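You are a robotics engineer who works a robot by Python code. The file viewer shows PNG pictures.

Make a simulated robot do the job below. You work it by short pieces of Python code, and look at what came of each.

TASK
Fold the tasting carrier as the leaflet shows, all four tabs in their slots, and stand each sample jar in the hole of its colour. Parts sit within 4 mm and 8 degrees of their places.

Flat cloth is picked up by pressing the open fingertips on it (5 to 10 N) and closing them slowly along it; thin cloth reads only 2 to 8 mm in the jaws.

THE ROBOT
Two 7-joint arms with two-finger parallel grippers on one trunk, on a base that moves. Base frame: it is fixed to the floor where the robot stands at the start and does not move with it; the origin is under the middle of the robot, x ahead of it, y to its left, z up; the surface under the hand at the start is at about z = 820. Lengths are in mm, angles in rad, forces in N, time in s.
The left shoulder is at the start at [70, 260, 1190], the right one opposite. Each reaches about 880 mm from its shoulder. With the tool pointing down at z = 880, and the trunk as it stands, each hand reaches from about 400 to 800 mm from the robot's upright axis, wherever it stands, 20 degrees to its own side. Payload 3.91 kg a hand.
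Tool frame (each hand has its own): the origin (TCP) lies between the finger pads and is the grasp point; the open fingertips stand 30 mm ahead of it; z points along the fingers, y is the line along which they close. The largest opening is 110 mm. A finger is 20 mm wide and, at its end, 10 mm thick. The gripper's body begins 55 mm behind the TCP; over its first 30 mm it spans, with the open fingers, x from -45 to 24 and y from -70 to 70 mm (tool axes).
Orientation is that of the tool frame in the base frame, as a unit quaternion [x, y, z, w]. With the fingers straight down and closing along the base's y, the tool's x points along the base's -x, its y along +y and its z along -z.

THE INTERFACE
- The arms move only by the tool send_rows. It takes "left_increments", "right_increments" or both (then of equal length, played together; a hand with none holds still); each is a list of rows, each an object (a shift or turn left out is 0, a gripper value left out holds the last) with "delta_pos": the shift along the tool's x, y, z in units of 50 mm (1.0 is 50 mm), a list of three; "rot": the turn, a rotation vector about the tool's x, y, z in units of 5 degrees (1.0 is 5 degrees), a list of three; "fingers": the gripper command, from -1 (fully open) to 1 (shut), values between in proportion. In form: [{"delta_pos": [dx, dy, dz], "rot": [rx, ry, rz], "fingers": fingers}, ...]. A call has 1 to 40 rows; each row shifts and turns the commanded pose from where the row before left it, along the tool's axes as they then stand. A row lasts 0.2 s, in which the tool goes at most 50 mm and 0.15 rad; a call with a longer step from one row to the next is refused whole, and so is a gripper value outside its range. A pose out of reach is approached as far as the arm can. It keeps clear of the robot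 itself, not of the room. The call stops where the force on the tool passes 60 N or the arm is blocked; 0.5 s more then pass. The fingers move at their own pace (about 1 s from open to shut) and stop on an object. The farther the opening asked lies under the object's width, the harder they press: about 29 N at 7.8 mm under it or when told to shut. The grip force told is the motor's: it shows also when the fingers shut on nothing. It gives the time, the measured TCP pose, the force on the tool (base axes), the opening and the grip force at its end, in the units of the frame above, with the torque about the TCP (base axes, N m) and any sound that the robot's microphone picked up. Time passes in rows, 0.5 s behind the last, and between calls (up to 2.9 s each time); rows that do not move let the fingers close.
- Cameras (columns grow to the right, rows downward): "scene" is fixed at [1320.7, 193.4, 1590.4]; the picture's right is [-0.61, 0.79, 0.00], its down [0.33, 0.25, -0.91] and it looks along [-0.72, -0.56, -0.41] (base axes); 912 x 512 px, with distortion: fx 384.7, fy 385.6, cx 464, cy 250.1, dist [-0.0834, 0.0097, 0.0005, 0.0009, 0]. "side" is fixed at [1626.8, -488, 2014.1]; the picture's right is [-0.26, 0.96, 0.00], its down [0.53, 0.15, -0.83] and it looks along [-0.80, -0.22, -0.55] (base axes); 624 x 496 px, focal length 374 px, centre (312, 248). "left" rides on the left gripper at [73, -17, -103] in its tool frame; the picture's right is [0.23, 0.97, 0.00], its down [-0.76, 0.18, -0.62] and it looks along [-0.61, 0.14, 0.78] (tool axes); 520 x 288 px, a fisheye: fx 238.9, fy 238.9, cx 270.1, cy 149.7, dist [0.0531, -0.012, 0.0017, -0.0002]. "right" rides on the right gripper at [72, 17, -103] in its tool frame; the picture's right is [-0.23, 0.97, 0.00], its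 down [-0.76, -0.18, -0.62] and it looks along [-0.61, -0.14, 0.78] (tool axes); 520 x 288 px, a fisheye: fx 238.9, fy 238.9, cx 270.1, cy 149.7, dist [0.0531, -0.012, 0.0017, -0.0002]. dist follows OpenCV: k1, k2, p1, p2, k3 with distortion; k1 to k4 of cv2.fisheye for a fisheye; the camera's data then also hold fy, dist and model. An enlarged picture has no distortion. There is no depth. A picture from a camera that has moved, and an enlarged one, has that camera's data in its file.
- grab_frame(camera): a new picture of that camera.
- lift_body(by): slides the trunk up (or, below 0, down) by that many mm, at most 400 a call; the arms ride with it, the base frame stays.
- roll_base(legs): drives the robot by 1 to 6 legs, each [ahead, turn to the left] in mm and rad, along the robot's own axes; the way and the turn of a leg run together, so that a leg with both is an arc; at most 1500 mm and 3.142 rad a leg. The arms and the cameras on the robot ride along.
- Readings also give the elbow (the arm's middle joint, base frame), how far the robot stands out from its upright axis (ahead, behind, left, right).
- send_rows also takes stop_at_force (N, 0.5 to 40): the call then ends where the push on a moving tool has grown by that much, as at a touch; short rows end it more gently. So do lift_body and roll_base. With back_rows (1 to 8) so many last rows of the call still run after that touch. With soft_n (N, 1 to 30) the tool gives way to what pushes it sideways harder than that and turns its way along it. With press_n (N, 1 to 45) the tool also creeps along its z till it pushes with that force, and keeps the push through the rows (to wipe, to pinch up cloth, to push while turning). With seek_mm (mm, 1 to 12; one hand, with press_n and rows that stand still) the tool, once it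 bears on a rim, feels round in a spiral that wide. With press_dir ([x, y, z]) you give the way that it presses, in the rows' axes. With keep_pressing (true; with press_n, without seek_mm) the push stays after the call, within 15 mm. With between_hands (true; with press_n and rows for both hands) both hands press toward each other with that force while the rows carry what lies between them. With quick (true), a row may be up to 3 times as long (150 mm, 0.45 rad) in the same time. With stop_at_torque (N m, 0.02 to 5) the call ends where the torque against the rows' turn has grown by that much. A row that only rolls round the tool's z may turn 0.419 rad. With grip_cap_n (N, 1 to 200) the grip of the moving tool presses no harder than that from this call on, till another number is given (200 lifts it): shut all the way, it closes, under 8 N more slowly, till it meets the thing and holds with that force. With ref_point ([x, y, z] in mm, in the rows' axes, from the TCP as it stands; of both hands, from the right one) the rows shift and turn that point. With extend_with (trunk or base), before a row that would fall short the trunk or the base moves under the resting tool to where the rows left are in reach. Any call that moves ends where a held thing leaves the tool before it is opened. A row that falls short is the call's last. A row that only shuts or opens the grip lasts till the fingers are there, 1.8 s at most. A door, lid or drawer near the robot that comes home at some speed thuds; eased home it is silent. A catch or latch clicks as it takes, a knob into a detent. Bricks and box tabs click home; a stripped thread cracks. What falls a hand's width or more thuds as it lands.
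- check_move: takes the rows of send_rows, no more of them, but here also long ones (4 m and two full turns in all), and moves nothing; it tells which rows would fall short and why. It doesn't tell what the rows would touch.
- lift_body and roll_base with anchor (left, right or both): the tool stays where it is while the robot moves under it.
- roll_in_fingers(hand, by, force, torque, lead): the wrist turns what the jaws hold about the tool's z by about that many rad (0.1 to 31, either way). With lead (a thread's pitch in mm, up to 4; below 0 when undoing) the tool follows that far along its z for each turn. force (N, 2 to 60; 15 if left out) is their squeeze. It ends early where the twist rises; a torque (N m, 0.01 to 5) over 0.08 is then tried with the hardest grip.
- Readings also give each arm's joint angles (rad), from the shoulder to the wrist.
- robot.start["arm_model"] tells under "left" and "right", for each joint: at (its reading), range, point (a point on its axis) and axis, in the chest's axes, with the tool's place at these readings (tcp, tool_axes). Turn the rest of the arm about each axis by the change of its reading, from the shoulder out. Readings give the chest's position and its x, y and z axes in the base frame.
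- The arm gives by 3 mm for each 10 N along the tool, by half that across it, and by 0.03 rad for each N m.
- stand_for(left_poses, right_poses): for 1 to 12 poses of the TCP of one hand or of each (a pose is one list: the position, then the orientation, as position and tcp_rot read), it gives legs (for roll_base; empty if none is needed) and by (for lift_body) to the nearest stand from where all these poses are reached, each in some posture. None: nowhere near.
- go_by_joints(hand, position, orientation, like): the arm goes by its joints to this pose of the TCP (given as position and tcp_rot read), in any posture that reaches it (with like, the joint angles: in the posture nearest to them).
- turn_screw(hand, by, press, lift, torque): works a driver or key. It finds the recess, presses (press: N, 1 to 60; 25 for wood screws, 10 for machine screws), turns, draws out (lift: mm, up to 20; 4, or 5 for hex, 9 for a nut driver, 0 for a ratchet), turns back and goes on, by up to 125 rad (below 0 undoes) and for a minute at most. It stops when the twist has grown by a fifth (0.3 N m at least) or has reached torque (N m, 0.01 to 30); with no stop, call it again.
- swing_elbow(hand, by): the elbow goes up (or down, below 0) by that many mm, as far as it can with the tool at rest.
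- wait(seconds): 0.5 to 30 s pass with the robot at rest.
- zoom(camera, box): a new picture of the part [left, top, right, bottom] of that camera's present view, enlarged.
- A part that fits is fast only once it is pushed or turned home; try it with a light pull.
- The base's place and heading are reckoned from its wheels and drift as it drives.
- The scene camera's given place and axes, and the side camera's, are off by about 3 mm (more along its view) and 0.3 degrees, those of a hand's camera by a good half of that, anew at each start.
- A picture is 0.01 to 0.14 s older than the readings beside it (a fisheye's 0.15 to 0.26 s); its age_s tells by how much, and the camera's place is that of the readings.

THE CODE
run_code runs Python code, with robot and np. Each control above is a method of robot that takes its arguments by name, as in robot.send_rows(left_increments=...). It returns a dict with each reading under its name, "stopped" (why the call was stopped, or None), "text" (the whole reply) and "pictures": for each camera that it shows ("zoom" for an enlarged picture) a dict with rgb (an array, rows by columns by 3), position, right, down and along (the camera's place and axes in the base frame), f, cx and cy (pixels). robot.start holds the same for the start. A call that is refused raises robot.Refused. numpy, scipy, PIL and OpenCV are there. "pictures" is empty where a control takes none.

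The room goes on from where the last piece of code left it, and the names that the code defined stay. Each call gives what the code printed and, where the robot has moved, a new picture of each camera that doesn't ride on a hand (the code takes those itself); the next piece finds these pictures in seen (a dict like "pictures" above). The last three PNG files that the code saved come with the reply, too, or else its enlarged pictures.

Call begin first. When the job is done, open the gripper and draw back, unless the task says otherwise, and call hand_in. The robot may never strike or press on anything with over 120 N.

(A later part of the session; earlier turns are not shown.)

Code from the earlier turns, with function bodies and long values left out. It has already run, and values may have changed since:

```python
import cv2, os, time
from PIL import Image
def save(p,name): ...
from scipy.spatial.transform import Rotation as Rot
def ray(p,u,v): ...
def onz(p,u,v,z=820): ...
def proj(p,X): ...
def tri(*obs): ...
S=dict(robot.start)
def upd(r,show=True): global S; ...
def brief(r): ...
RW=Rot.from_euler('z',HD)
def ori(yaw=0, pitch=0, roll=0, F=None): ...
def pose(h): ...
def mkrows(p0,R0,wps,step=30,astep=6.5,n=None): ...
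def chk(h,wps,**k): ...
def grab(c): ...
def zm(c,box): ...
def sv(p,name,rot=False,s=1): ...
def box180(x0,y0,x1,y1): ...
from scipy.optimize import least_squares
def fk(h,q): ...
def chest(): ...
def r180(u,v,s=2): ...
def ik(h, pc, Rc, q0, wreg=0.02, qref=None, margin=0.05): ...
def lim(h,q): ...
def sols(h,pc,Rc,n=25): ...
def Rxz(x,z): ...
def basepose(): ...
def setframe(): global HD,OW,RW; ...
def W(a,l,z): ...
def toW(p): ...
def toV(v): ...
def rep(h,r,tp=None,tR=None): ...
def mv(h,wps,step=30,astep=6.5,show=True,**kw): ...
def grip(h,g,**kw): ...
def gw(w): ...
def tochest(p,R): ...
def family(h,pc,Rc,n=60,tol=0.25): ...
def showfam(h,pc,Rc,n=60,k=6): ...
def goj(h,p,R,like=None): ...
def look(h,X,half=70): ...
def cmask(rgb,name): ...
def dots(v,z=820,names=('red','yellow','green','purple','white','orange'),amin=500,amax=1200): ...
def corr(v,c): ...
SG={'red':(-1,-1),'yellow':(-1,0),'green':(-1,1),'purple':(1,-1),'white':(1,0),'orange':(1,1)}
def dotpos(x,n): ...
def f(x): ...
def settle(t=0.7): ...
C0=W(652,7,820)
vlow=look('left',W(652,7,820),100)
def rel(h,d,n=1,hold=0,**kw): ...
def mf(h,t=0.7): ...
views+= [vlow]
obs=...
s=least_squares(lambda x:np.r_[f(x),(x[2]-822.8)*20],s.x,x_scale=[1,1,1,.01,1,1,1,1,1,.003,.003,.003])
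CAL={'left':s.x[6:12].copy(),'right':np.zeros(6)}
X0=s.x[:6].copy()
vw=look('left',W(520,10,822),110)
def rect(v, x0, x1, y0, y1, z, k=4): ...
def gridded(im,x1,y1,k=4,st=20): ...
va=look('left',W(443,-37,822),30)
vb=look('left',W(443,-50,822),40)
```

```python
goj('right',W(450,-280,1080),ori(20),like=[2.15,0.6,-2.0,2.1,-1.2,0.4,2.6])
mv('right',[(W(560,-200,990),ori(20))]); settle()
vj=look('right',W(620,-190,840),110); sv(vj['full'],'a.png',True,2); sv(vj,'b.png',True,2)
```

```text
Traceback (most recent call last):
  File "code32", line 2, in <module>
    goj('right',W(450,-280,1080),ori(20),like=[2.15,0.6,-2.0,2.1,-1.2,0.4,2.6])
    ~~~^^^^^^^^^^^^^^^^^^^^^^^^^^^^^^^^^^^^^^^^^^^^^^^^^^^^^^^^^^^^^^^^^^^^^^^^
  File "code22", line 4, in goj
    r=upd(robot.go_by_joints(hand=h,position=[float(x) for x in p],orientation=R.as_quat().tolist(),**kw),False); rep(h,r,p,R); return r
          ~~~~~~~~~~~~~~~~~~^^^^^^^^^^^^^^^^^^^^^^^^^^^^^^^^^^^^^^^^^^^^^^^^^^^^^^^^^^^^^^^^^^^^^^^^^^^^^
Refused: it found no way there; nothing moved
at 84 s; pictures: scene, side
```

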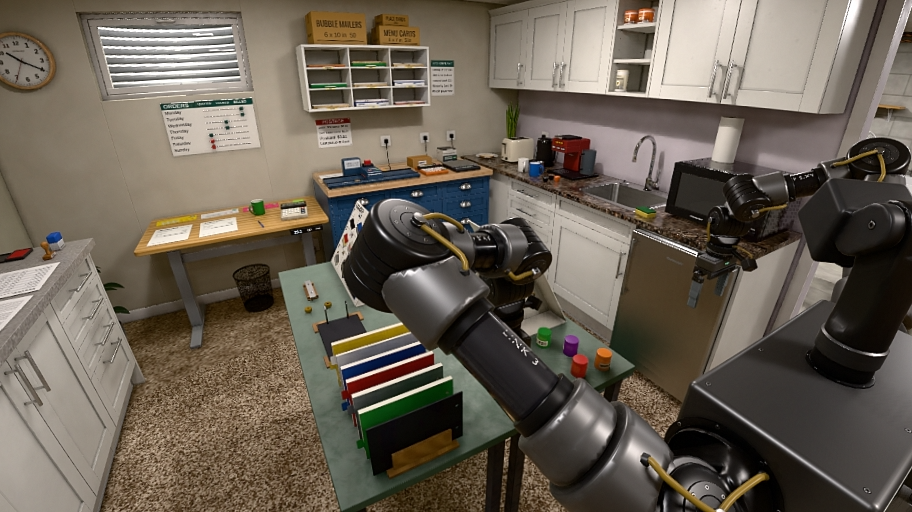

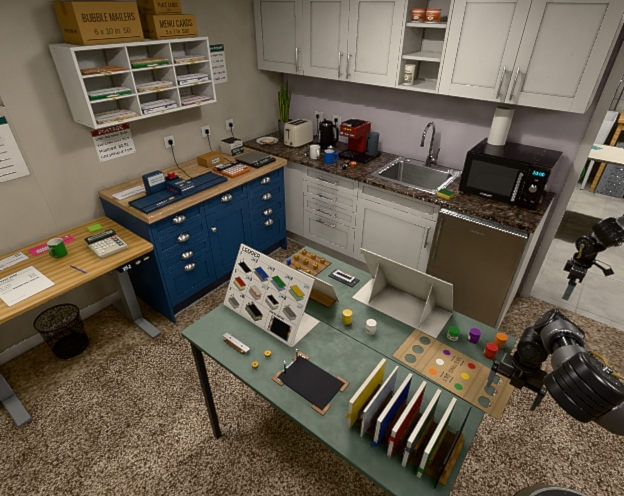

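```python
def fkW(h,q):
    c,C=chest(); p,R,pts,_=fk(h,q); return c+C@p,Rot.from_matrix(C@R),[toW(c+C@x) for x in pts]
def goq(h,q):
    p,R,_=fkW(h,q); return goj(h,p,R,like=q)
q0=np.array(S['right_joint angles']); q1,e,a=ik('right',*tochest(W(450,-280,1080),ori(20)),[2.15,0.6,-2.0,2.1,-1.2,0.4,2.6]); print(q1,e,a)
for t in np.linspace(0,1,9):
    p,R,pts=fkW('right',q0+(q1-q0)*t); print(round(t,2),toW(p),'elb',pts[3],'z',toV(R.apply([0,0,1])))
```

```text
[ 2.23  0.7  -2.05  2.12 -1.29  0.4   2.59] 0.0020083185650580444 0.0
0.0 [ 410.59 -412.95 1099.87] elb [ 206.   -522.46 1449.8 ] z [ 0.  0. -1.]
0.12 [ 374.24 -479.75 1100.43] elb [ 118.01 -577.42 1414.1 ] z [ 0.1   0.11 -0.99]
0.25 [ 350.29 -494.31 1066.53] elb [  68.23 -615.9  1343.01] z [ 0.16  0.28 -0.95]
0.38 [ 353.88 -461.58 1025.65] elb [  68.85 -635.67 1263.02] z [ 0.17  0.45 -0.87]
0.5 [ 376.33 -398.37 1001.53] elb [ 115.8  -636.1  1202.88] z [ 0.12  0.59 -0.8 ]
0.62 [ 400.16 -328.41 1000.07] elb [ 190.48 -618.18 1184.36] z [ 0.01  0.62 -0.78]
0.75 [ 416.83 -275.63 1013.67] elb [ 266.1  -584.21 1215.78] z [-0.09  0.53 -0.84]
0.88 [ 431.31 -257.45 1037.3 ] elb [ 316.23 -537.31 1290.37] z [-0.1   0.31 -0.95]
1.0 [ 449.96 -279.98 1080.  ] elb [ 322.19 -480.91 1389.32] z [-0. -0. -1.]
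at 84 s; pictures: none, as the robot has not moved
```

```python
goq('right',q0+(q1-q0)*0.5)
goq('right',q1)
mv('right',[(W(560,-200,990),ori(20))]); settle()
vj=look('right',W(620,-190,840),110); sv(vj['full'],'a.png',True,2); sv(vj,'b.png',True,2)
```

```text
right t87 stop:None P[ 376.42 -398.22 1002.3 ] err[0.1  0.15 0.77] a0.3 F[-1.22 -0.22  0.9 ] w109.6 g0.2 q[0.67, 1.51, -0.58, 2.13, -1.18, 0.43, 2.59]
right t91 stop:None P[ 449.91 -279.08 1084.1 ] err[ 0.61  0.55 -0.09] a0.2 F[ 0.33  0.48 -0.1 ] w109.6 g0.1 q[2.24, 0.69, -2.07, 2.13, -1.26, 0.4, 2.59]
right t93 stop:None P[ 557.95 -201.64  990.7 ] err[-2.05 -1.64  0.7 ] a0.3 F[0.52 0.78 0.3 ] w109.6 g0.0 q[1.96, 0.38, -2.12, 1.65, -1.15, 0.33, 2.46]
at 93 s; pictures: scene, side, a.png, b.png
```

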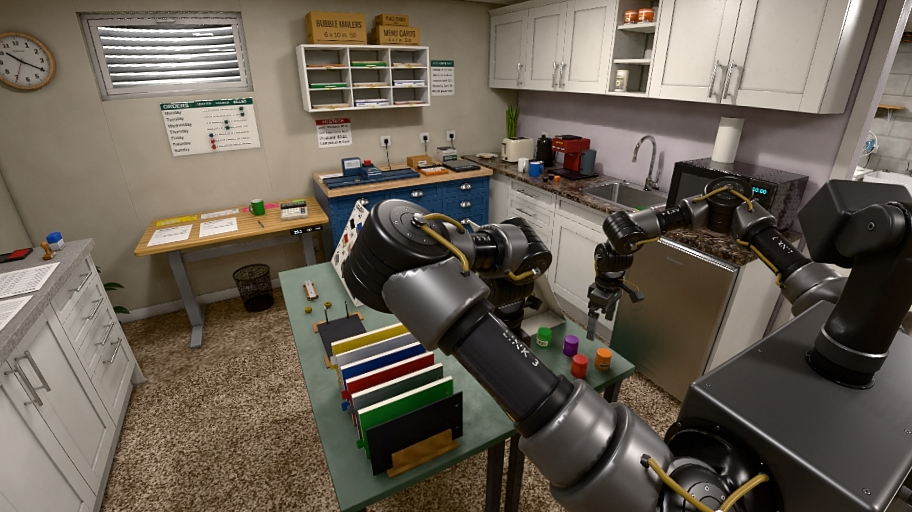

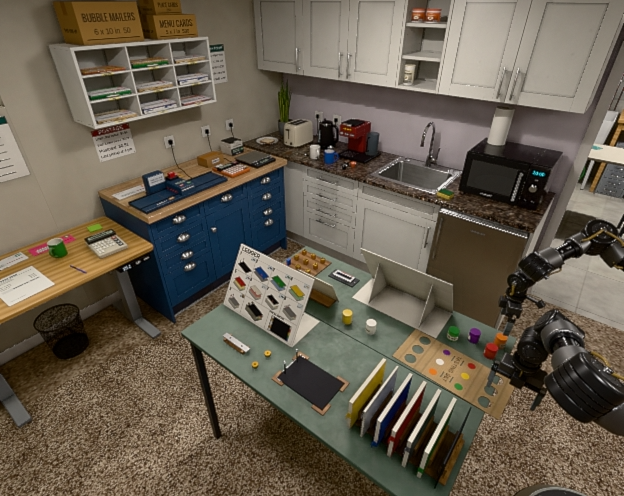

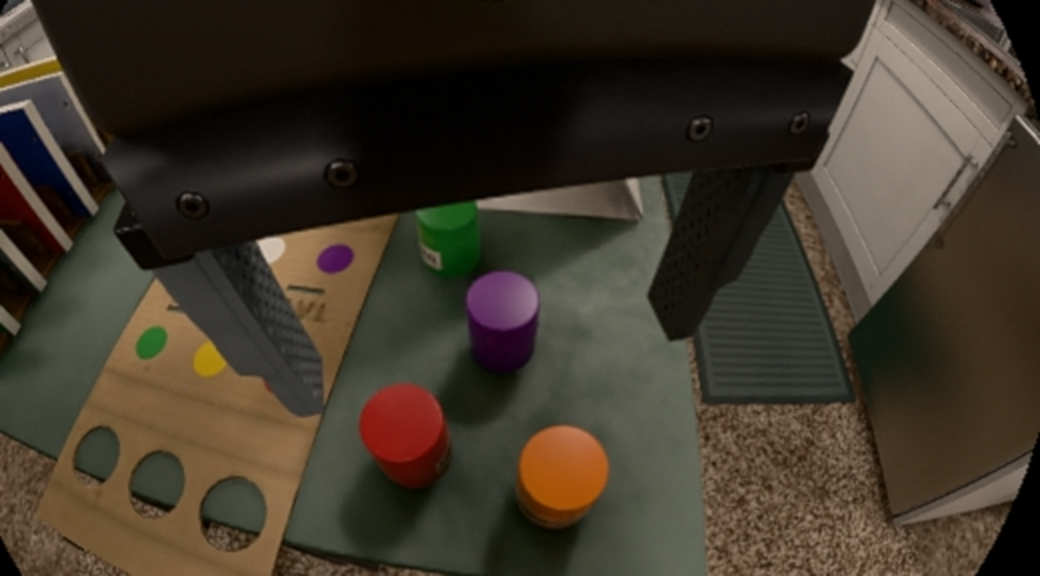

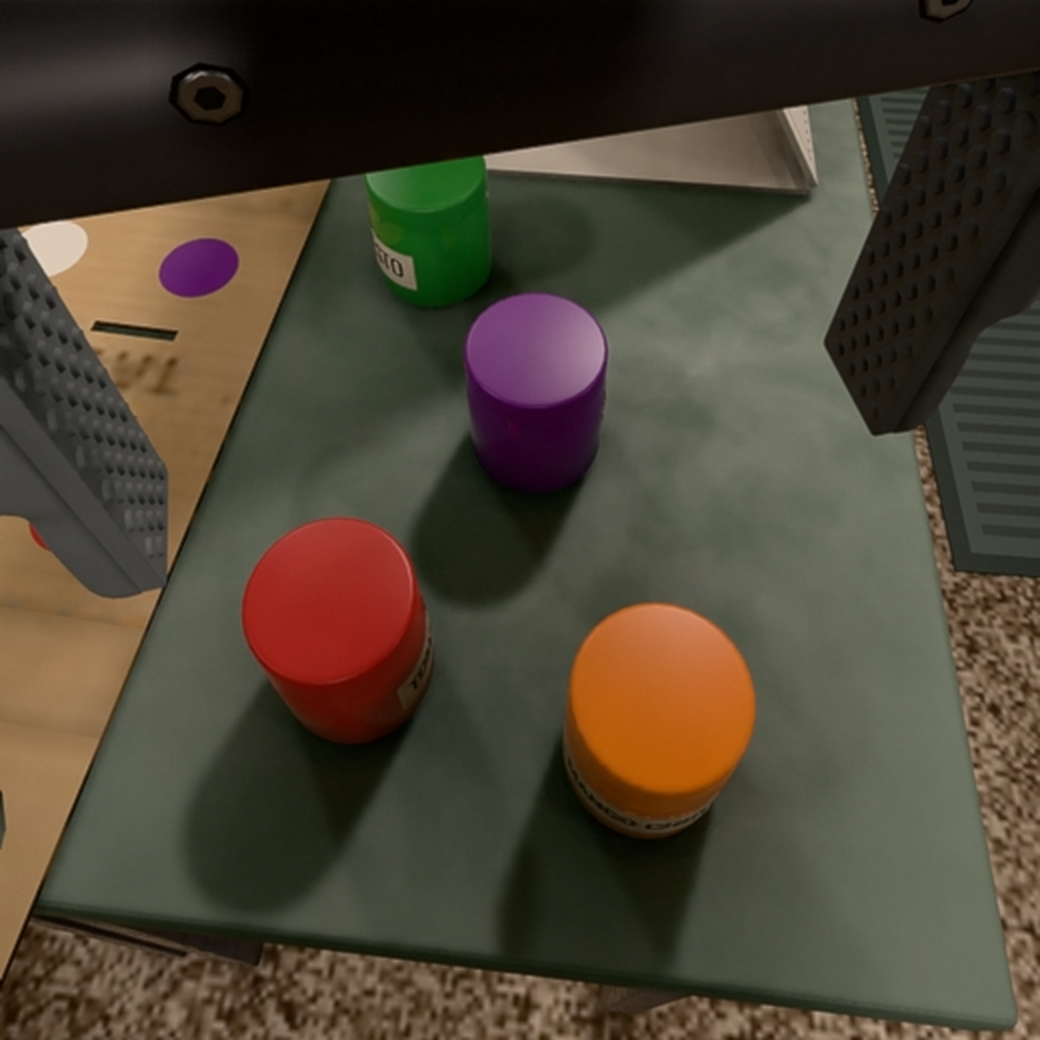

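```python
viewsL=views; obsL=obs
viewsR=[]
for x,y,z,yaw in [(620,-40,980,20),(630,-30,950,90),(640,-10,900,100),(635,-10,980,180),(640,20,940,260)]:
    r=mv('right',[(W(x,y,z),ori(yaw))],show=True); settle()
    viewsR.append(look('right',C0,90 if z>920 else 110))
views=viewsR; obs=[]
for i,v in enumerate(views):
    d=dots(v,822.8)
    print(i,{n:(toW(x[1])[:2].round(1).tolist()) for n,x in d.items()})
    obs+= [(i,n,x[0]) for n,x in d.items()]
s=least_squares(lambda x:np.r_[f(x),(x[2]-822.8)*20],np.r_[X0,np.zeros(6)],x_scale=[1,1,1,.01,1,1,1,1,1,.003,.003,.003])
print(s.x[:6],np.degrees(s.x[3]),s.x[6:9],np.degrees(s.x[9:12]),np.std(s.fun[:-7]))
CAL['right']=s.x[6:12].copy()
vj2=look('right',W(620,-190,840),70)
sv(viewsR[-1]['full'],'a.png',True,2)
```

```text
right t95 stop:None P[623.24 -41.12 978.5 ] err[ 3.24 -1.12 -1.5 ] a0.2 F[ 1.38 -0.15  1.5 ] w109.6 g0.1 q[1.85, -0.11, -2.16, 1.02, -1.17, 0.56, 2.38]
right t98 stop:None P[630.74 -30.73 950.8 ] err[ 0.74 -0.73  0.8 ] a0.2 F[-0.56 -0.47  0.2 ] w109.6 g0.1 q[1.8, -0.17, -2.25, 0.94, -1.1, 0.6, 1.18]
right t100 stop:None P[638.92  -8.95 900.2 ] err[-1.08  1.05  0.2 ] a0.3 F[0.19 0.31 0.6 ] w109.6 g0.0 q[1.68, -0.28, -2.35, 0.73, -1.04, 0.65, 0.97]
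right t104 stop:None P[636.27 -11.35 979.2 ] err[ 1.27 -1.35 -0.8 ] a0.2 F[0.14 0.17 0.3 ] w109.6 g0.0 q[1.86, -0.24, -2.34, 0.88, -1.03, 0.73, -0.35]
right t108 stop:None P[641.32  21.3  940.8 ] err[1.32 1.3  0.8 ] a0.3 F[ 0.19 -0.9   0.2 ] w109.6 g0.0 q[1.78, -0.36, -2.5, 0.74, -0.9, 0.84, -1.66]
0 {'red': [598.2, -52.1], 'yellow': [600.1, 10.2], 'green': [602.0, 72.6], 'purple': [700.4, -55.4], 'white': [702.4, 6.9], 'orange': [704.3, 69.2]}
1 {'red': [599.5, -53.5], 'yellow': [601.5, 8.5], 'green': [603.4, 70.4], 'purple': [701.5, -56.8], 'white': [703.5, 5.1], 'orange': [705.3, 67.0]}
2 {'red': [599.7, -54.6], 'yellow': [601.8, 7.5], 'green': [603.9, 69.5], 'purple': [702.1, -58.0], 'white': [704.1, 4.1], 'orange': [706.0, 66.1]}
3 {'red': [599.6, -53.2], 'yellow': [601.6, 9.2], 'green': [603.6, 71.5], 'purple': [702.3, -56.5], 'white': [704.3, 6.0], 'orange': [706.2, 68.4]}
4 {'red': [600.6, -53.1], 'yellow': [602.6, 8.9], 'green': [604.5, 71.1], 'white': [705.0, 5.6], 'orange': [706.9, 67.9]}
[652.7    7.03 822.8   -0.04  50.64  61.52] -2.3560247503630216 [-2.75  0.71  2.04] [0.13 0.26 0.55] 1.2384313981716462
at 108 s; pictures: scene, side, a.png
```

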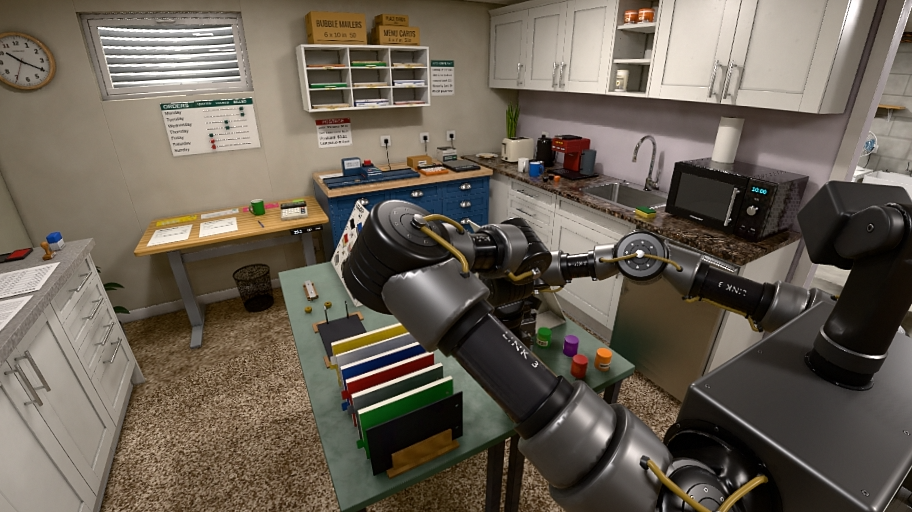

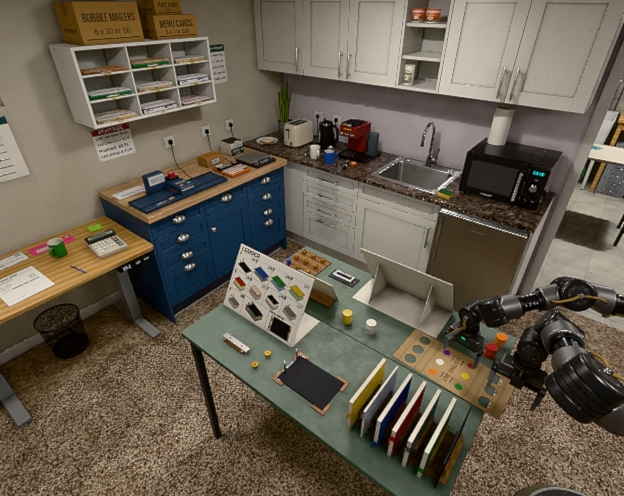

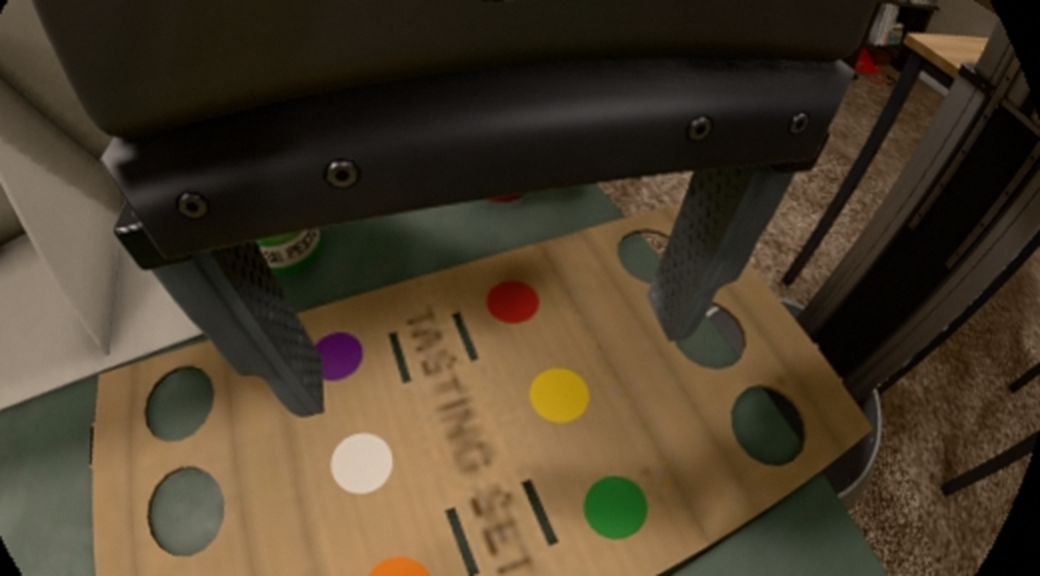

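```python
allv=viewsL+viewsR; allo=obsL+[(i+len(viewsL),n,uv) for i,n,uv in obs]
def f2(x):
    r=[]; vs=[]
    for i,v in enumerate(allv):
        c=x[6:12] if v['hand']=='left' else x[12:18]
        vs.append(corr(v,c+x[18+6*i:24+6*i]))
    for i,n,uv in allo: r+=list((proj(vs[i],dotpos(x,n))-uv)/0.4)
    sg=np.r_[[1.7]*3,[0.003]*3]; sv_=np.r_[[0.6]*3,[0.0015]*3]
    return np.r_[r,x[6:12]/sg,x[12:18]/sg,x[18:]/np.tile(sv_,len(allv)),(x[2]-822.8)/0.4]
x0=np.r_[X0,np.zeros(12+6*len(allv))]
s=least_squares(f2,x0,x_scale=np.r_[1,1,1,.01,1,1,np.tile([1,1,1,.003,.003,.003],2+len(allv))])
print(s.x[:6],np.degrees(s.x[3])); 
for k,h in((6,'left'),(12,'right')):
    CAL[h]=s.x[k:k+6].copy(); print(h,s.x[k:k+3],np.degrees(s.x[k+3:k+6]))
print(np.std(s.fun[:2*len(allo)])*0.4); X0=s.x[:6].copy()
def cv_(v): return corr(v,CAL[v['hand']])
def z180(u,v,s=2): return (519.5-u/s,519.5-v/s)
vjc=cv_(vj)
for n,pts in {'red':[(243,605),(340,518),(418,600),(330,684)],'orange':[(568,700),(658,603),(755,700),(660,795)],'purple':[(466,352),(538,293),(607,352),(535,406)]}.items():
    P=np.array([toW(onz(vjc,*z180(*q),868)) for q in pts]); print(n,P.mean(0),np.linalg.norm(P[0]-P[2]),np.linalg.norm(P[1]-P[3]))
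Image.fromarray(np.hstack([gridded(rect(vjc,480,780,-340,-70,z,2),780,-70,2) for z in(820,868)])).save('a.png')
```

```text
[652.67   7.31 822.78  -0.03  50.8   61.74] -1.7840967740823115
left [ 1.93 -1.21 -2.37] [-0.07  0.03  0.06]
right [-0.9  -0.13  2.02] [ 0.13 -0.1  -0.02]
0.09154612348466594
red [ 566.66 -151.38  868.  ] 42.827274330446684 41.785397444694084
orange [ 553.23 -231.99  868.  ] 42.953796280318805 42.43059951440935
purple [ 647.63 -192.44  868.  ] 41.71002671055314 41.30994112726049
at 108 s; pictures: a.png
```

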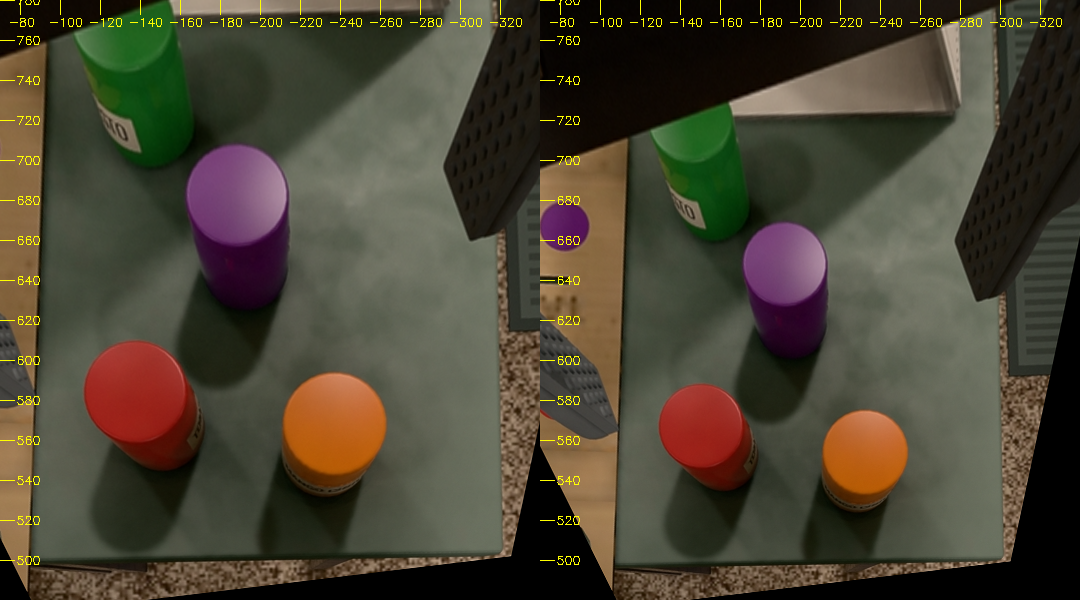

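```python
def fine(h,p,R,n=1):
    # one correcting step from the measured pose
    for i in range(n):
        settle(0.5); r=mv(h,[(p,R)],show=False)
    return r
mv('right',[(W(600,-100,980),ori(120)),(W(553.2,-232,940),ori(20),gw(70))])
settle(); mv('right',[(W(553.2,-232,884),ori(20))],step=12)
settle(); v1=look('right',W(553,-232,860),70)
grip('right',1,grip_cap_n=14); r=settle(); rep('right',r)
v2=look('right',W(553,-232,860),70)
Image.fromarray(np.hstack([v1['rgb'][::-1,::-1],v2['rgb'][::-1,::-1]])).save('a.png')
```

```text
right t116 stop:None P[ 551.52 -232.93  938.6 ] err[-1.68 -0.93 -1.4 ] a0.3 F[-0.1   0.72  0.8 ] w69.7 g0.1 q[1.8, 0.48, -2.0, 1.66, -1.23, 0.17, 2.38]
right t118 stop:None P[ 554.91 -233.38  884.6 ] err[ 1.71 -1.38  0.6 ] a0.2 F[ 0.27 -1.09 -0.1 ] w69.7 g0.1 q[1.7, 0.47, -2.05, 1.61, -1.15, 0.1, 2.35]
right t121 stop:None P[ 554.61 -233.95  885.1 ] F[-0.75  0.21 -0.6 ] w42.2 g13.9 q[1.7, 0.47, -2.05, 1.61, -1.15, 0.1, 2.35]
right t122 stop:None P[ 554.61 -233.95  885.1 ] F[-0.69 -0.42  1.  ] w42.2 g14.3 q[1.7, 0.47, -2.05, 1.61, -1.15, 0.1, 2.35]
at 122 s; pictures: scene, side, a.png
```

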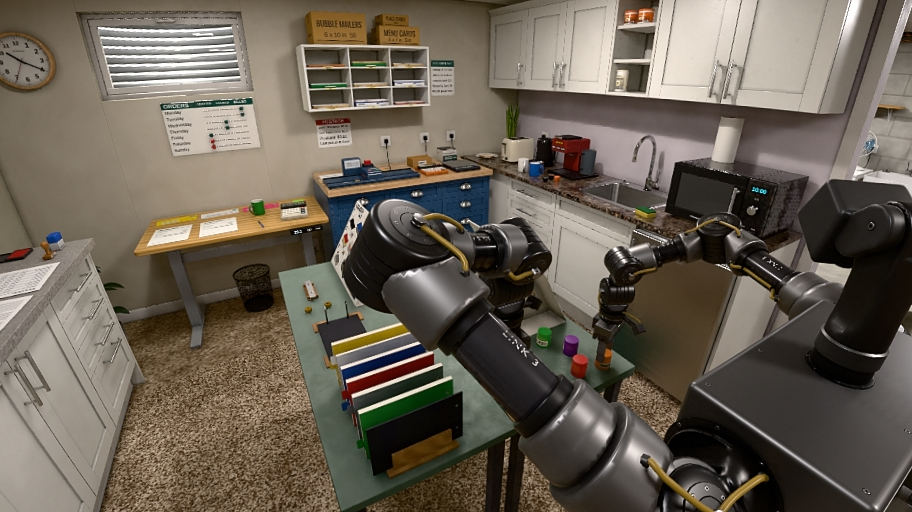

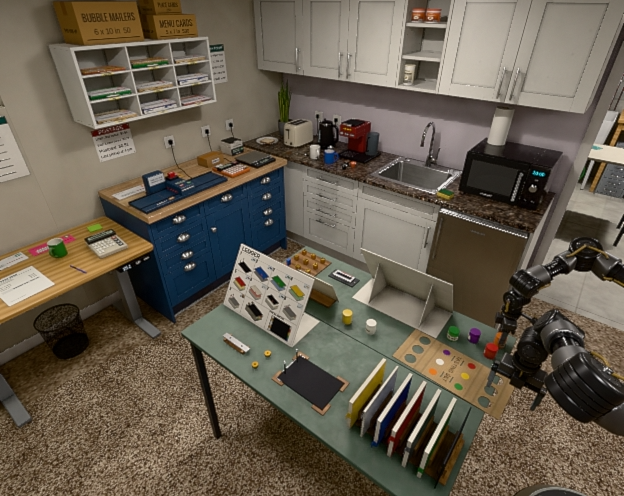

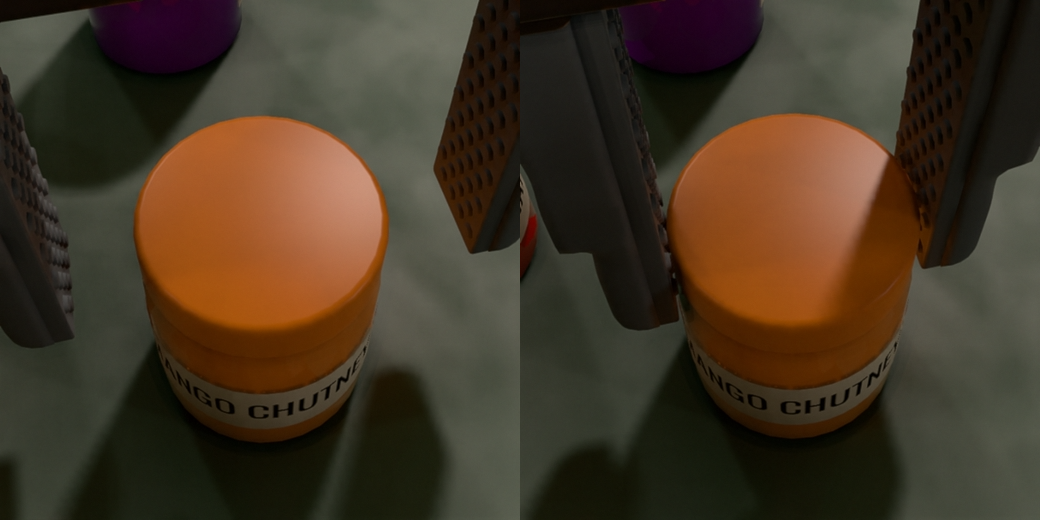

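```python
CMD={h:pose(h) for h in('left','right')}
def sync(h,k=0.4):
    p,R=pose(h); p0,R0=CMD[h]
    CMD[h]=(p0+k*(p-p0),Rot.from_rotvec(k*(R*R0.inv()).as_rotvec())*R0)
def mv(h,wps,step=30,astep=6.5,show=True,hold=0,n=None,**kw):
    rows=mkrows(*CMD[h],wps,step,astep,n)+[{}]*hold
    while rows:
        r=upd(robot.send_rows(**{h+'_increments':rows[:40]},**kw),False); rows=rows[40:]
        if r['stopped']: break
    short='short' in r['text']
    CMD[h]=pose(h) if (r['stopped'] or 'press_n' in kw) else (np.array(wps[-1][0],float),wps[-1][1])
    if show or short or r['stopped']: rep(h,r,wps[-1][0],wps[-1][1])
    return r
def air(h,wps,**kw):
    r=mv(h,wps,hold=2,**kw)
    if not r['stopped']: sync(h)
    return r
def rel(h,d,n=1,hold=0,**kw):
    p,R=CMD[h]; return mv(h,[(p+RW.apply(np.array(d,float)),R)],n=n,hold=hold,show=kw.pop('show',False),**kw)
def chk(h,wps,**k):
    rows=mkrows(*CMD[h],wps,**k)
    if len(rows)>40: print('only first 40 of',len(rows))
    return robot.check_move(**{h+'_increments':rows[:40]})
def goj(h,p,R,like=None):
    kw={} if like is None else {'like':[float(x) for x in like]}
    r=upd(robot.go_by_joints(hand=h,position=[float(x) for x in p],orientation=R.as_quat().tolist(),**kw),False); rep(h,r,p,R)
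    settle(0.5); CMD[h]=pose(h); return r
def setdown(h,x,y,R,z=885):
    air(h,[(W(x,y,z+8),R)],step=15,show=False)
    r=mv(h,[(W(x,y,z-3),R)],step=1.5,stop_at_force=3)
    grip(h,gw(66)); air(h,[(W(x,y,935),R)],step=15,show=False)
def pick(h,x,y,R,z=884):
    air(h,[(W(x,y,935),R,gw(68))],show=False); air(h,[(W(x,y,z),R)],step=12)
    r=grip(h,1,grip_cap_n=14); assert 38<r[h+'_grip_width']<45
rel('right',[0,0,12],2)
setdown('right',548,-281,ori(20))
pick('right',566.7,-151.4,ori(20)); rel('right',[0,0,70],4)
air('right',[(W(618,-280,954),ori(20))],show=False)
setdown('right',618,-280,ori(20))
```

```text
right t126 stop:stopped in row 8 (right hand): the force on the tool changed by as much as was asked; the commanded pose now lies on the row's line, as far along as the tool got P[ 546.19 -280.06  884.2 ] err[-1.81  0.94  2.2 ] a0.3 F[-0.61 -0.6  -1.6 ] w42.2 g13.2 q[1.71, 0.57, -2.06, 1.63, -1.16, 0.09, 2.27]
    ["stopped in row 8 (right hand): the force on the tool changed by as much as was asked; the commanded pose now lies on the row's line, as far along as the tool got"]
right t127 stop:None P[ 547.17 -280.28  885.8 ] F[ 0.01 -0.76  0.4 ] w66.2 g0.1 q[1.71, 0.57, -2.05, 1.63, -1.16, 0.09, 2.28]
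right t131 stop:None P[ 566.02 -153.04  885.7 ] err[-0.68 -1.64  1.7 ] a0.3 F[-1.42  0.24  0.7 ] w68.2 g0.1 q[1.67, 0.28, -2.0, 1.48, -1.18, 0.13, 2.43]
right t133 stop:None P[ 565.86 -152.68  886.2 ] F[-0.36 -0.16  0.3 ] w42.2 g14.1 q[1.67, 0.28, -2.0, 1.48, -1.18, 0.14, 2.42]
right t140 stop:stopped in row 8 (right hand): the force on the tool changed by as much as was asked; the commanded pose now lies on the row's line, as far along as the tool got P[ 617.35 -279.3   884.3 ] err[-0.65  0.7   2.3 ] a0.4 F[ 0.13 -0.05  0.4 ] w42.2 g13.9 q[1.69, 0.42, -2.13, 1.25, -1.12, 0.25, 2.08]
    ["stopped in row 8 (right hand): the force on the tool changed by as much as was asked; the commanded pose now lies on the row's line, as far along as the tool got"]
right t140 stop:None P[ 617.21 -279.25  884.1 ] F[0.05 0.13 0.2 ] w66.2 g0.1 q[1.69, 0.43, -2.12, 1.26, -1.11, 0.25, 2.08]
at 142 s; pictures: scene, side
```

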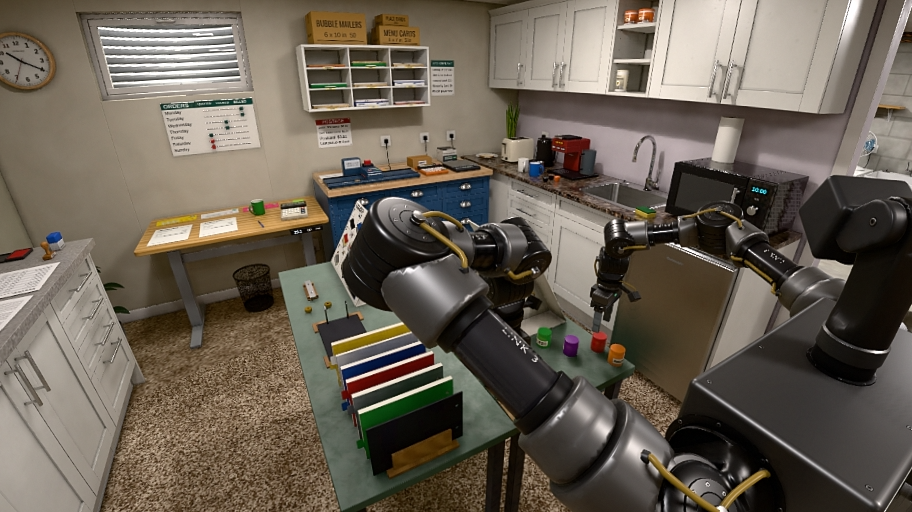

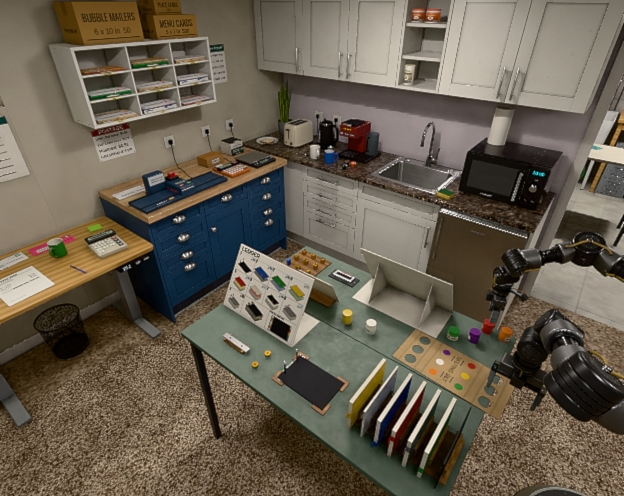

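```python
pick('right',647,-192.4,ori(10)); rel('right',[0,0,15],2)
air('right',[(W(686,-250,899),ori(5))],step=15,show=False)
setdown('right',686,-272,ori(5))
air('right',[(W(560,-280,990),ori(20)),(W(450,-300,1040),ori(30))])
air('left',[(W(540,150,1060),ori(90))]); settle()
vk=look('left',W(600,240,880),120); sv(vk,'a.png',True,2)
Image.fromarray(np.hstack([gridded(rect(cv_(vk['full']|{'tcp':vk['tcp'],'hand':'left'}),450,850,80,360,z,2),850,360,2) for z in(820,967)])).save('b.png')
```

```text
right t145 stop:None P[ 646.8  -192.69  884.5 ] err[-0.2  -0.29  0.5 ] a0.2 F[0.31 0.03 0.  ] w68.0 g0.1 q[1.62, 0.19, -2.04, 1.0, -1.2, 0.29, 2.24]
right t146 stop:None P[ 647.74 -191.61  884.1 ] F[ 0.6  -0.61  0.2 ] w41.7 g14.3 q[1.62, 0.19, -2.04, 1.0, -1.2, 0.29, 2.24]
right t152 stop:stopped in row 8 (right hand): the force on the tool changed by as much as was asked; the commanded pose now lies on the row's line, as far along as the tool got P[ 686.29 -272.41  886.3 ] err[ 0.29 -0.41  4.3 ] a0.2 F[-0.4   0.15  0.4 ] w41.7 g14.3 q[1.58, 0.16, -2.18, 0.61, -1.2, 0.49, 2.03]
    ["stopped in row 8 (right hand): the force on the tool changed by as much as was asked; the commanded pose now lies on the row's line, as far along as the tool got"]
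right t153 stop:None P[ 686.42 -272.46  886.  ] F[ 0.18  1.07 -0.9 ] w66.2 g0.2 q[1.58, 0.16, -2.18, 0.6, -1.2, 0.5, 2.03]
right t158 stop:None P[ 449.31 -299.2  1040.2 ] err[-0.69  0.8   0.2 ] a0.4 F[-0.05 -0.13 -0.1 ] w66.2 g0.0 q[2.17, 0.74, -2.11, 2.14, -1.24, 0.3, 2.38]
left t159 stop:None P[ 541.32  150.   1061.  ] err[ 1.32 -0.    1.  ] a0.4 F[-0.47 -0.43  0.  ] w110.2 g0.0 q[2.09, 0.28, -2.05, 1.68, -1.2, 0.46, -1.78]
at 160 s; pictures: scene, side, a.png, b.png
```

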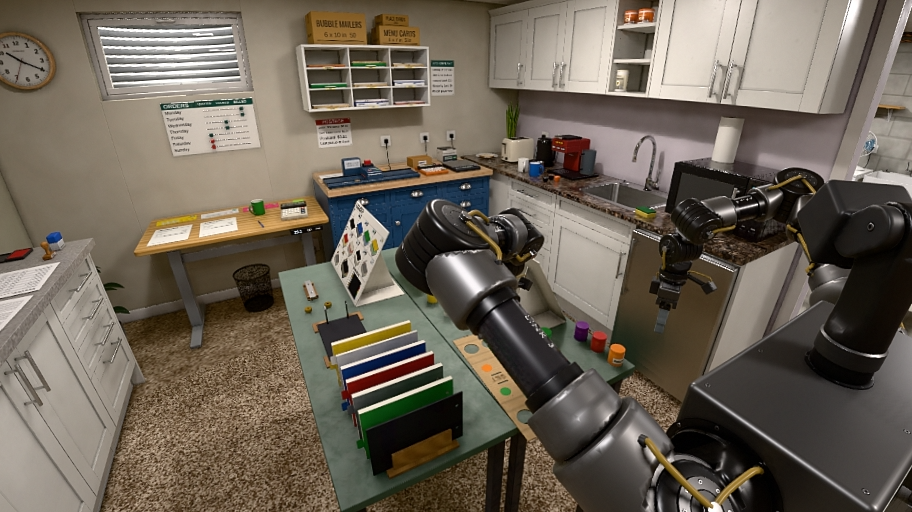

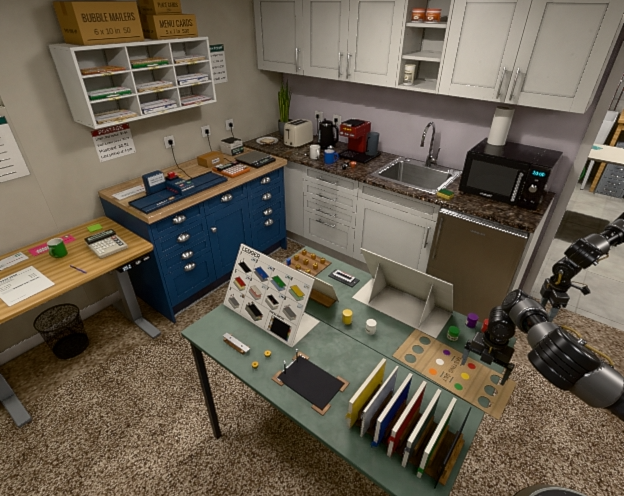

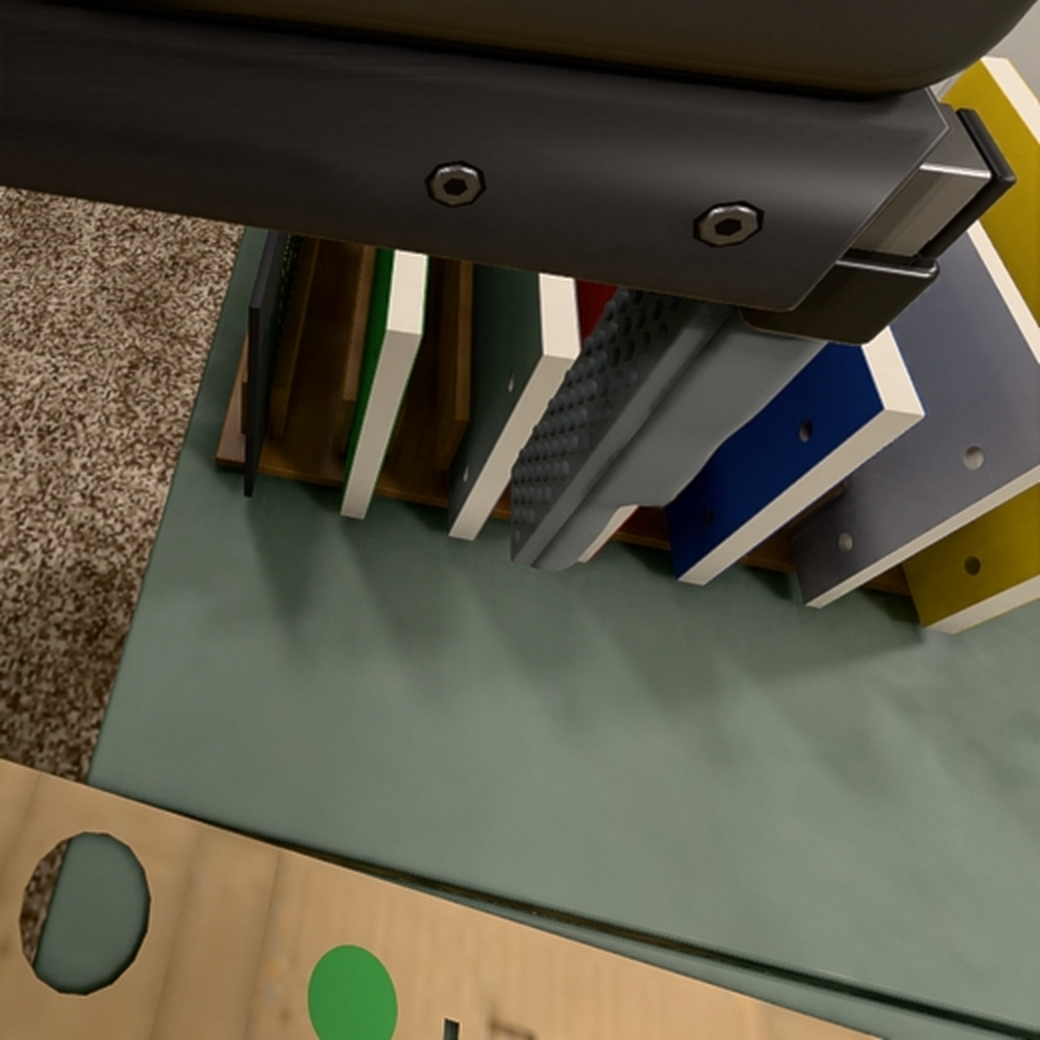

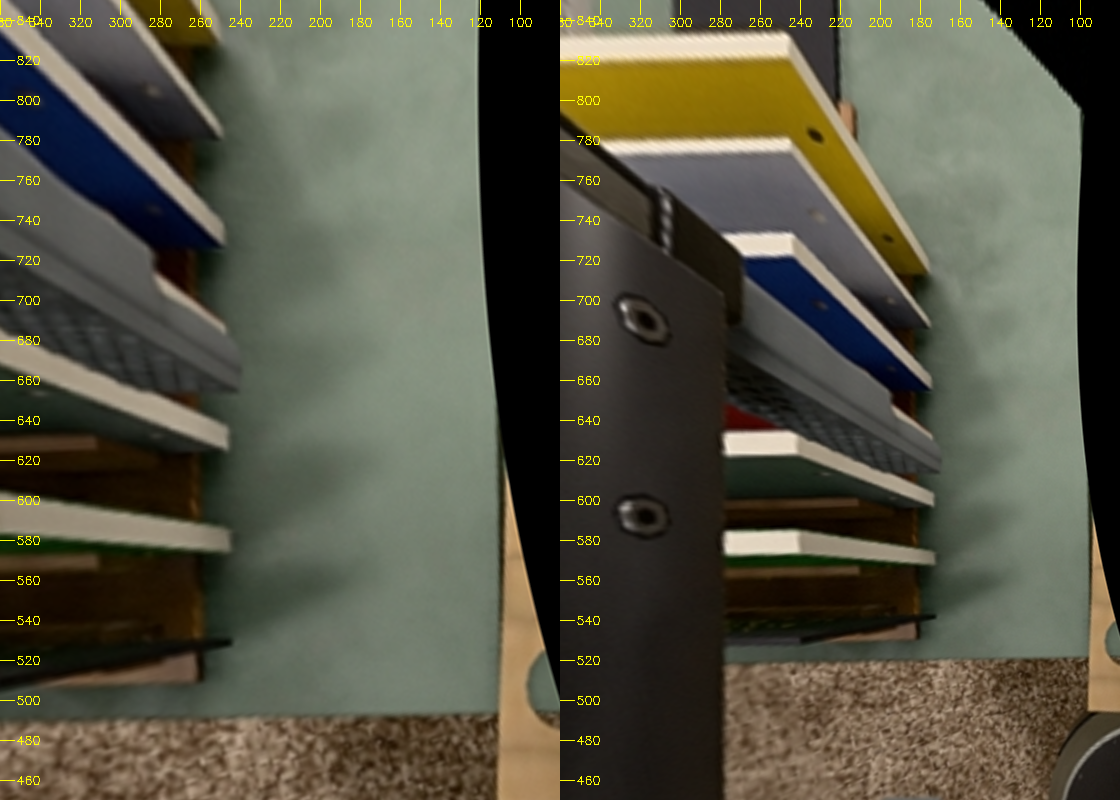

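```python
def cardpose(v,z=822.8,sd=None):
    d=dots(cv_(v),z); ns=list(d)
    if len(ns)<2: print('few dots',ns); return None
    A=np.array([[SG[n][0]*50.8,SG[n][1]*61.74] for n in ns]); B=np.array([toW(d[n][1])[:2] for n in ns])
    a,b=A-A.mean(0),B-B.mean(0); th=np.arctan2((a[:,0]*b[:,1]-a[:,1]*b[:,0]).sum(),(a*b).sum())
    Rm=np.array([[np.cos(th),-np.sin(th)],[np.sin(th),np.cos(th)]]); c=B.mean(0)-Rm@A.mean(0)
    print('card',c,'heading %.2f'%np.degrees(th),ns,'scale %.3f'%(np.linalg.norm(b)/np.linalg.norm(a)))
    return c,np.degrees(th)
air('left',[(W(620,40,960),ori(88)),(W(652.7,7.3,870),ori(88.2))])
air('left',[(W(652.7,7.3,858),ori(88.2))],step=4)
mv('left',[(W(652.7,7.3,850.5),ori(88.2))],step=1.5,hold=3); print(mf('left'))
def cpath(ph):
    k=ph/92.9
    return (W(652.7+(562-652.7)*k,7.3+(-10-7.3)*min(1,ph/45),850.5),ori(88.2+ph))
mv('left',[cpath(p) for p in (5,10,15,20,25)],step=5,astep=2.5); print(mf('left'))
v=look('left',W(630,0,822),110); cardpose(v); sv(v['full'],'a.png',True,2)
```

```text
left t163 stop:None P[655.05   7.85 868.5 ] err[ 2.35  0.55 -1.5 ] a0.1 F[ 0.31 -0.19  0.5 ] w110.2 g0.1 q[1.54, -0.38, -2.57, 0.45, -0.96, 0.83, -2.05]
left t164 stop:None P[651.01   8.55 857.8 ] err[-1.69  1.25 -0.2 ] a0.1 F[ 0.52 -0.42  0.3 ] w110.2 g0.0 q[1.52, -0.38, -2.56, 0.44, -0.96, 0.81, -2.05]
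left t165 stop:None P[650.57  10.   853.  ] err[-2.13  2.7   2.5 ] a0.1 F[0.92 0.63 3.2 ] w110.2 g0.1 q[1.48, -0.41, -2.58, 0.35, -0.99, 0.84, -2.1]
[-0.11  0.16  4.31]
left t168 stop:None P[626.49  -2.04 851.6 ] err[-1.8   0.27  1.1 ] a0.3 F[1.71 0.11 8.5 ] w109.8 g0.0 q[1.51, -0.34, -2.25, 0.51, -1.15, 0.53, -1.75]
[1.52 0.26 7.78]
card [639.79  -0.58] heading 8.05 ['red', 'yellow'] scale 0.993
at 169 s; pictures: scene, side, a.png
```

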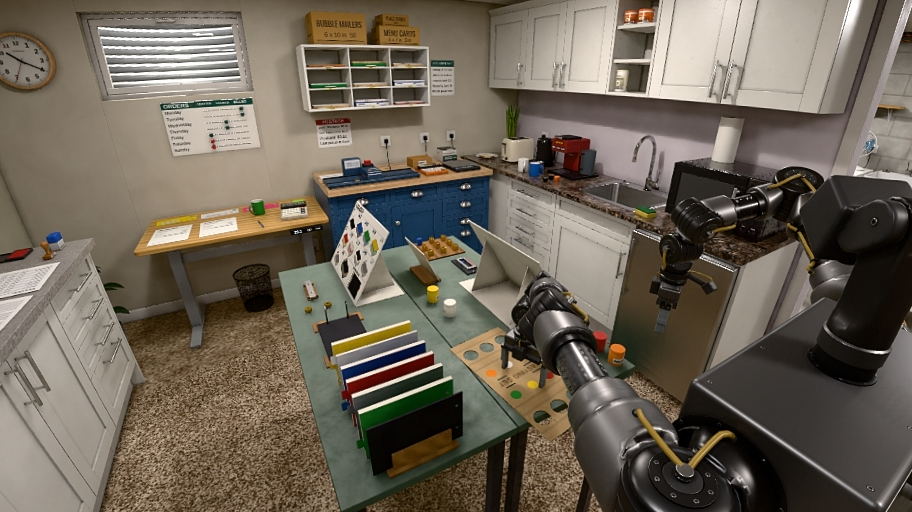

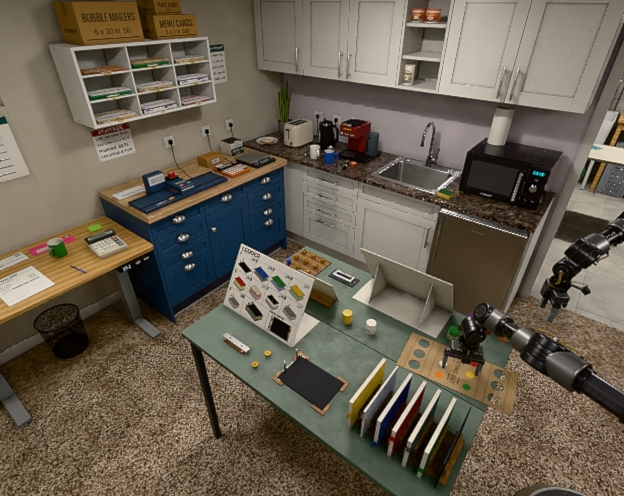

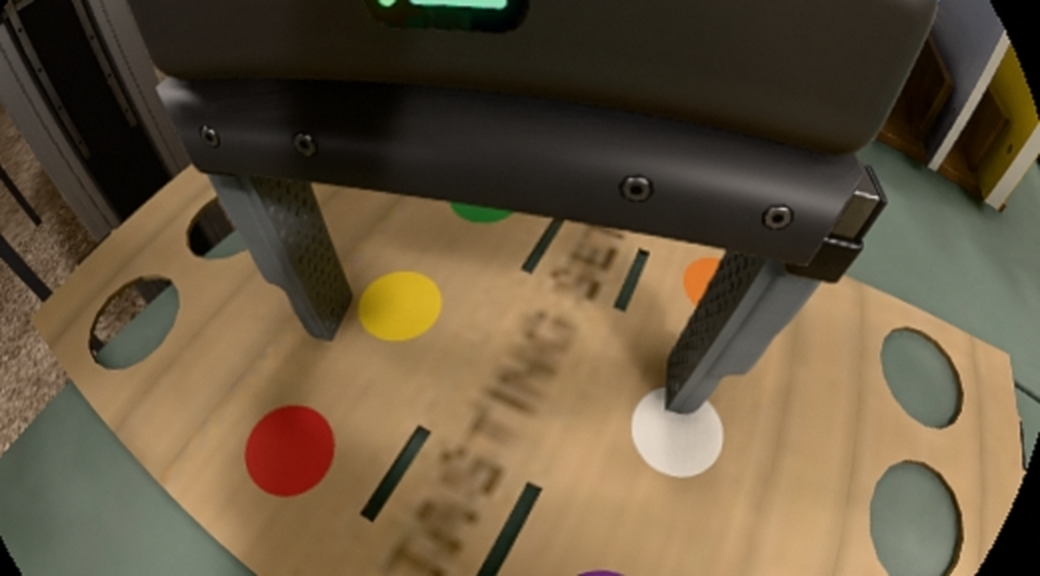

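```python
rel('left',[0,0,30],3); air('left',[(W(625,0,960),ori(100))]); settle(0.5)
v=look('left',W(640,0,822),95); cp=cardpose(v)
air('left',[(W(520,120,1040),ori(100)),(W(450,240,1080),ori(100))])
def CW(cp,s,t,z=822.8):
    c,th=cp; a=np.radians(th); return W(c[0]+s*np.cos(a)-t*np.sin(a),c[1]+s*np.sin(a)+t*np.cos(a),z)
print(toW(CW(cp,-145.1,0)))
air('right',[(W(480,-120,980),ori(20),gw(104)),(CW(cp,-145.1,0,900),ori(cp[1]))])
air('right',[(CW(cp,-145.1,0,860),ori(cp[1]))],step=10); settle(0.5)
v=look('right',CW(cp,-145.1,0),140); sv(v['full'],'a.png',True,2)
```

```text
left t171 stop:None P[624.75  -0.85 960.9 ] err[-0.25 -0.85  0.9 ] a0.4 F[-0.99 -0.23  0.2 ] w109.6 g0.1 q[1.75, -0.24, -2.12, 0.8, -1.25, 0.53, -1.88]
card [637.05  -0.83] heading 8.13 ['red', 'yellow', 'green', 'purple', 'white', 'orange'] scale 0.995
left t175 stop:None P[ 447.42  240.98 1079.4 ] err[-2.58  0.98 -0.6 ] a0.1 F[-0.4   0.15  0.1 ] w109.6 g0.0 q[2.22, 0.6, -2.01, 2.13, -1.25, 0.42, -1.48]
[493.41 -21.36 822.8 ]
right t178 stop:None P[493.78 -21.94 898.6 ] err[ 0.36 -0.58 -1.4 ] a0.1 F[ 0.12 -0.27 -0.4 ] w103.8 g0.0 q[1.71, 0.02, -1.95, 1.61, -1.19, 0.13, 3.01]
right t179 stop:None P[492.12 -20.94 859.7 ] err[-1.3   0.42 -0.3 ] a0.2 F[ 0.32  1.24 -0.2 ] w103.8 g0.0 q[1.63, 0.01, -1.98, 1.56, -1.16, 0.07, 2.99]
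at 180 s; pictures: scene, side, a.png
```

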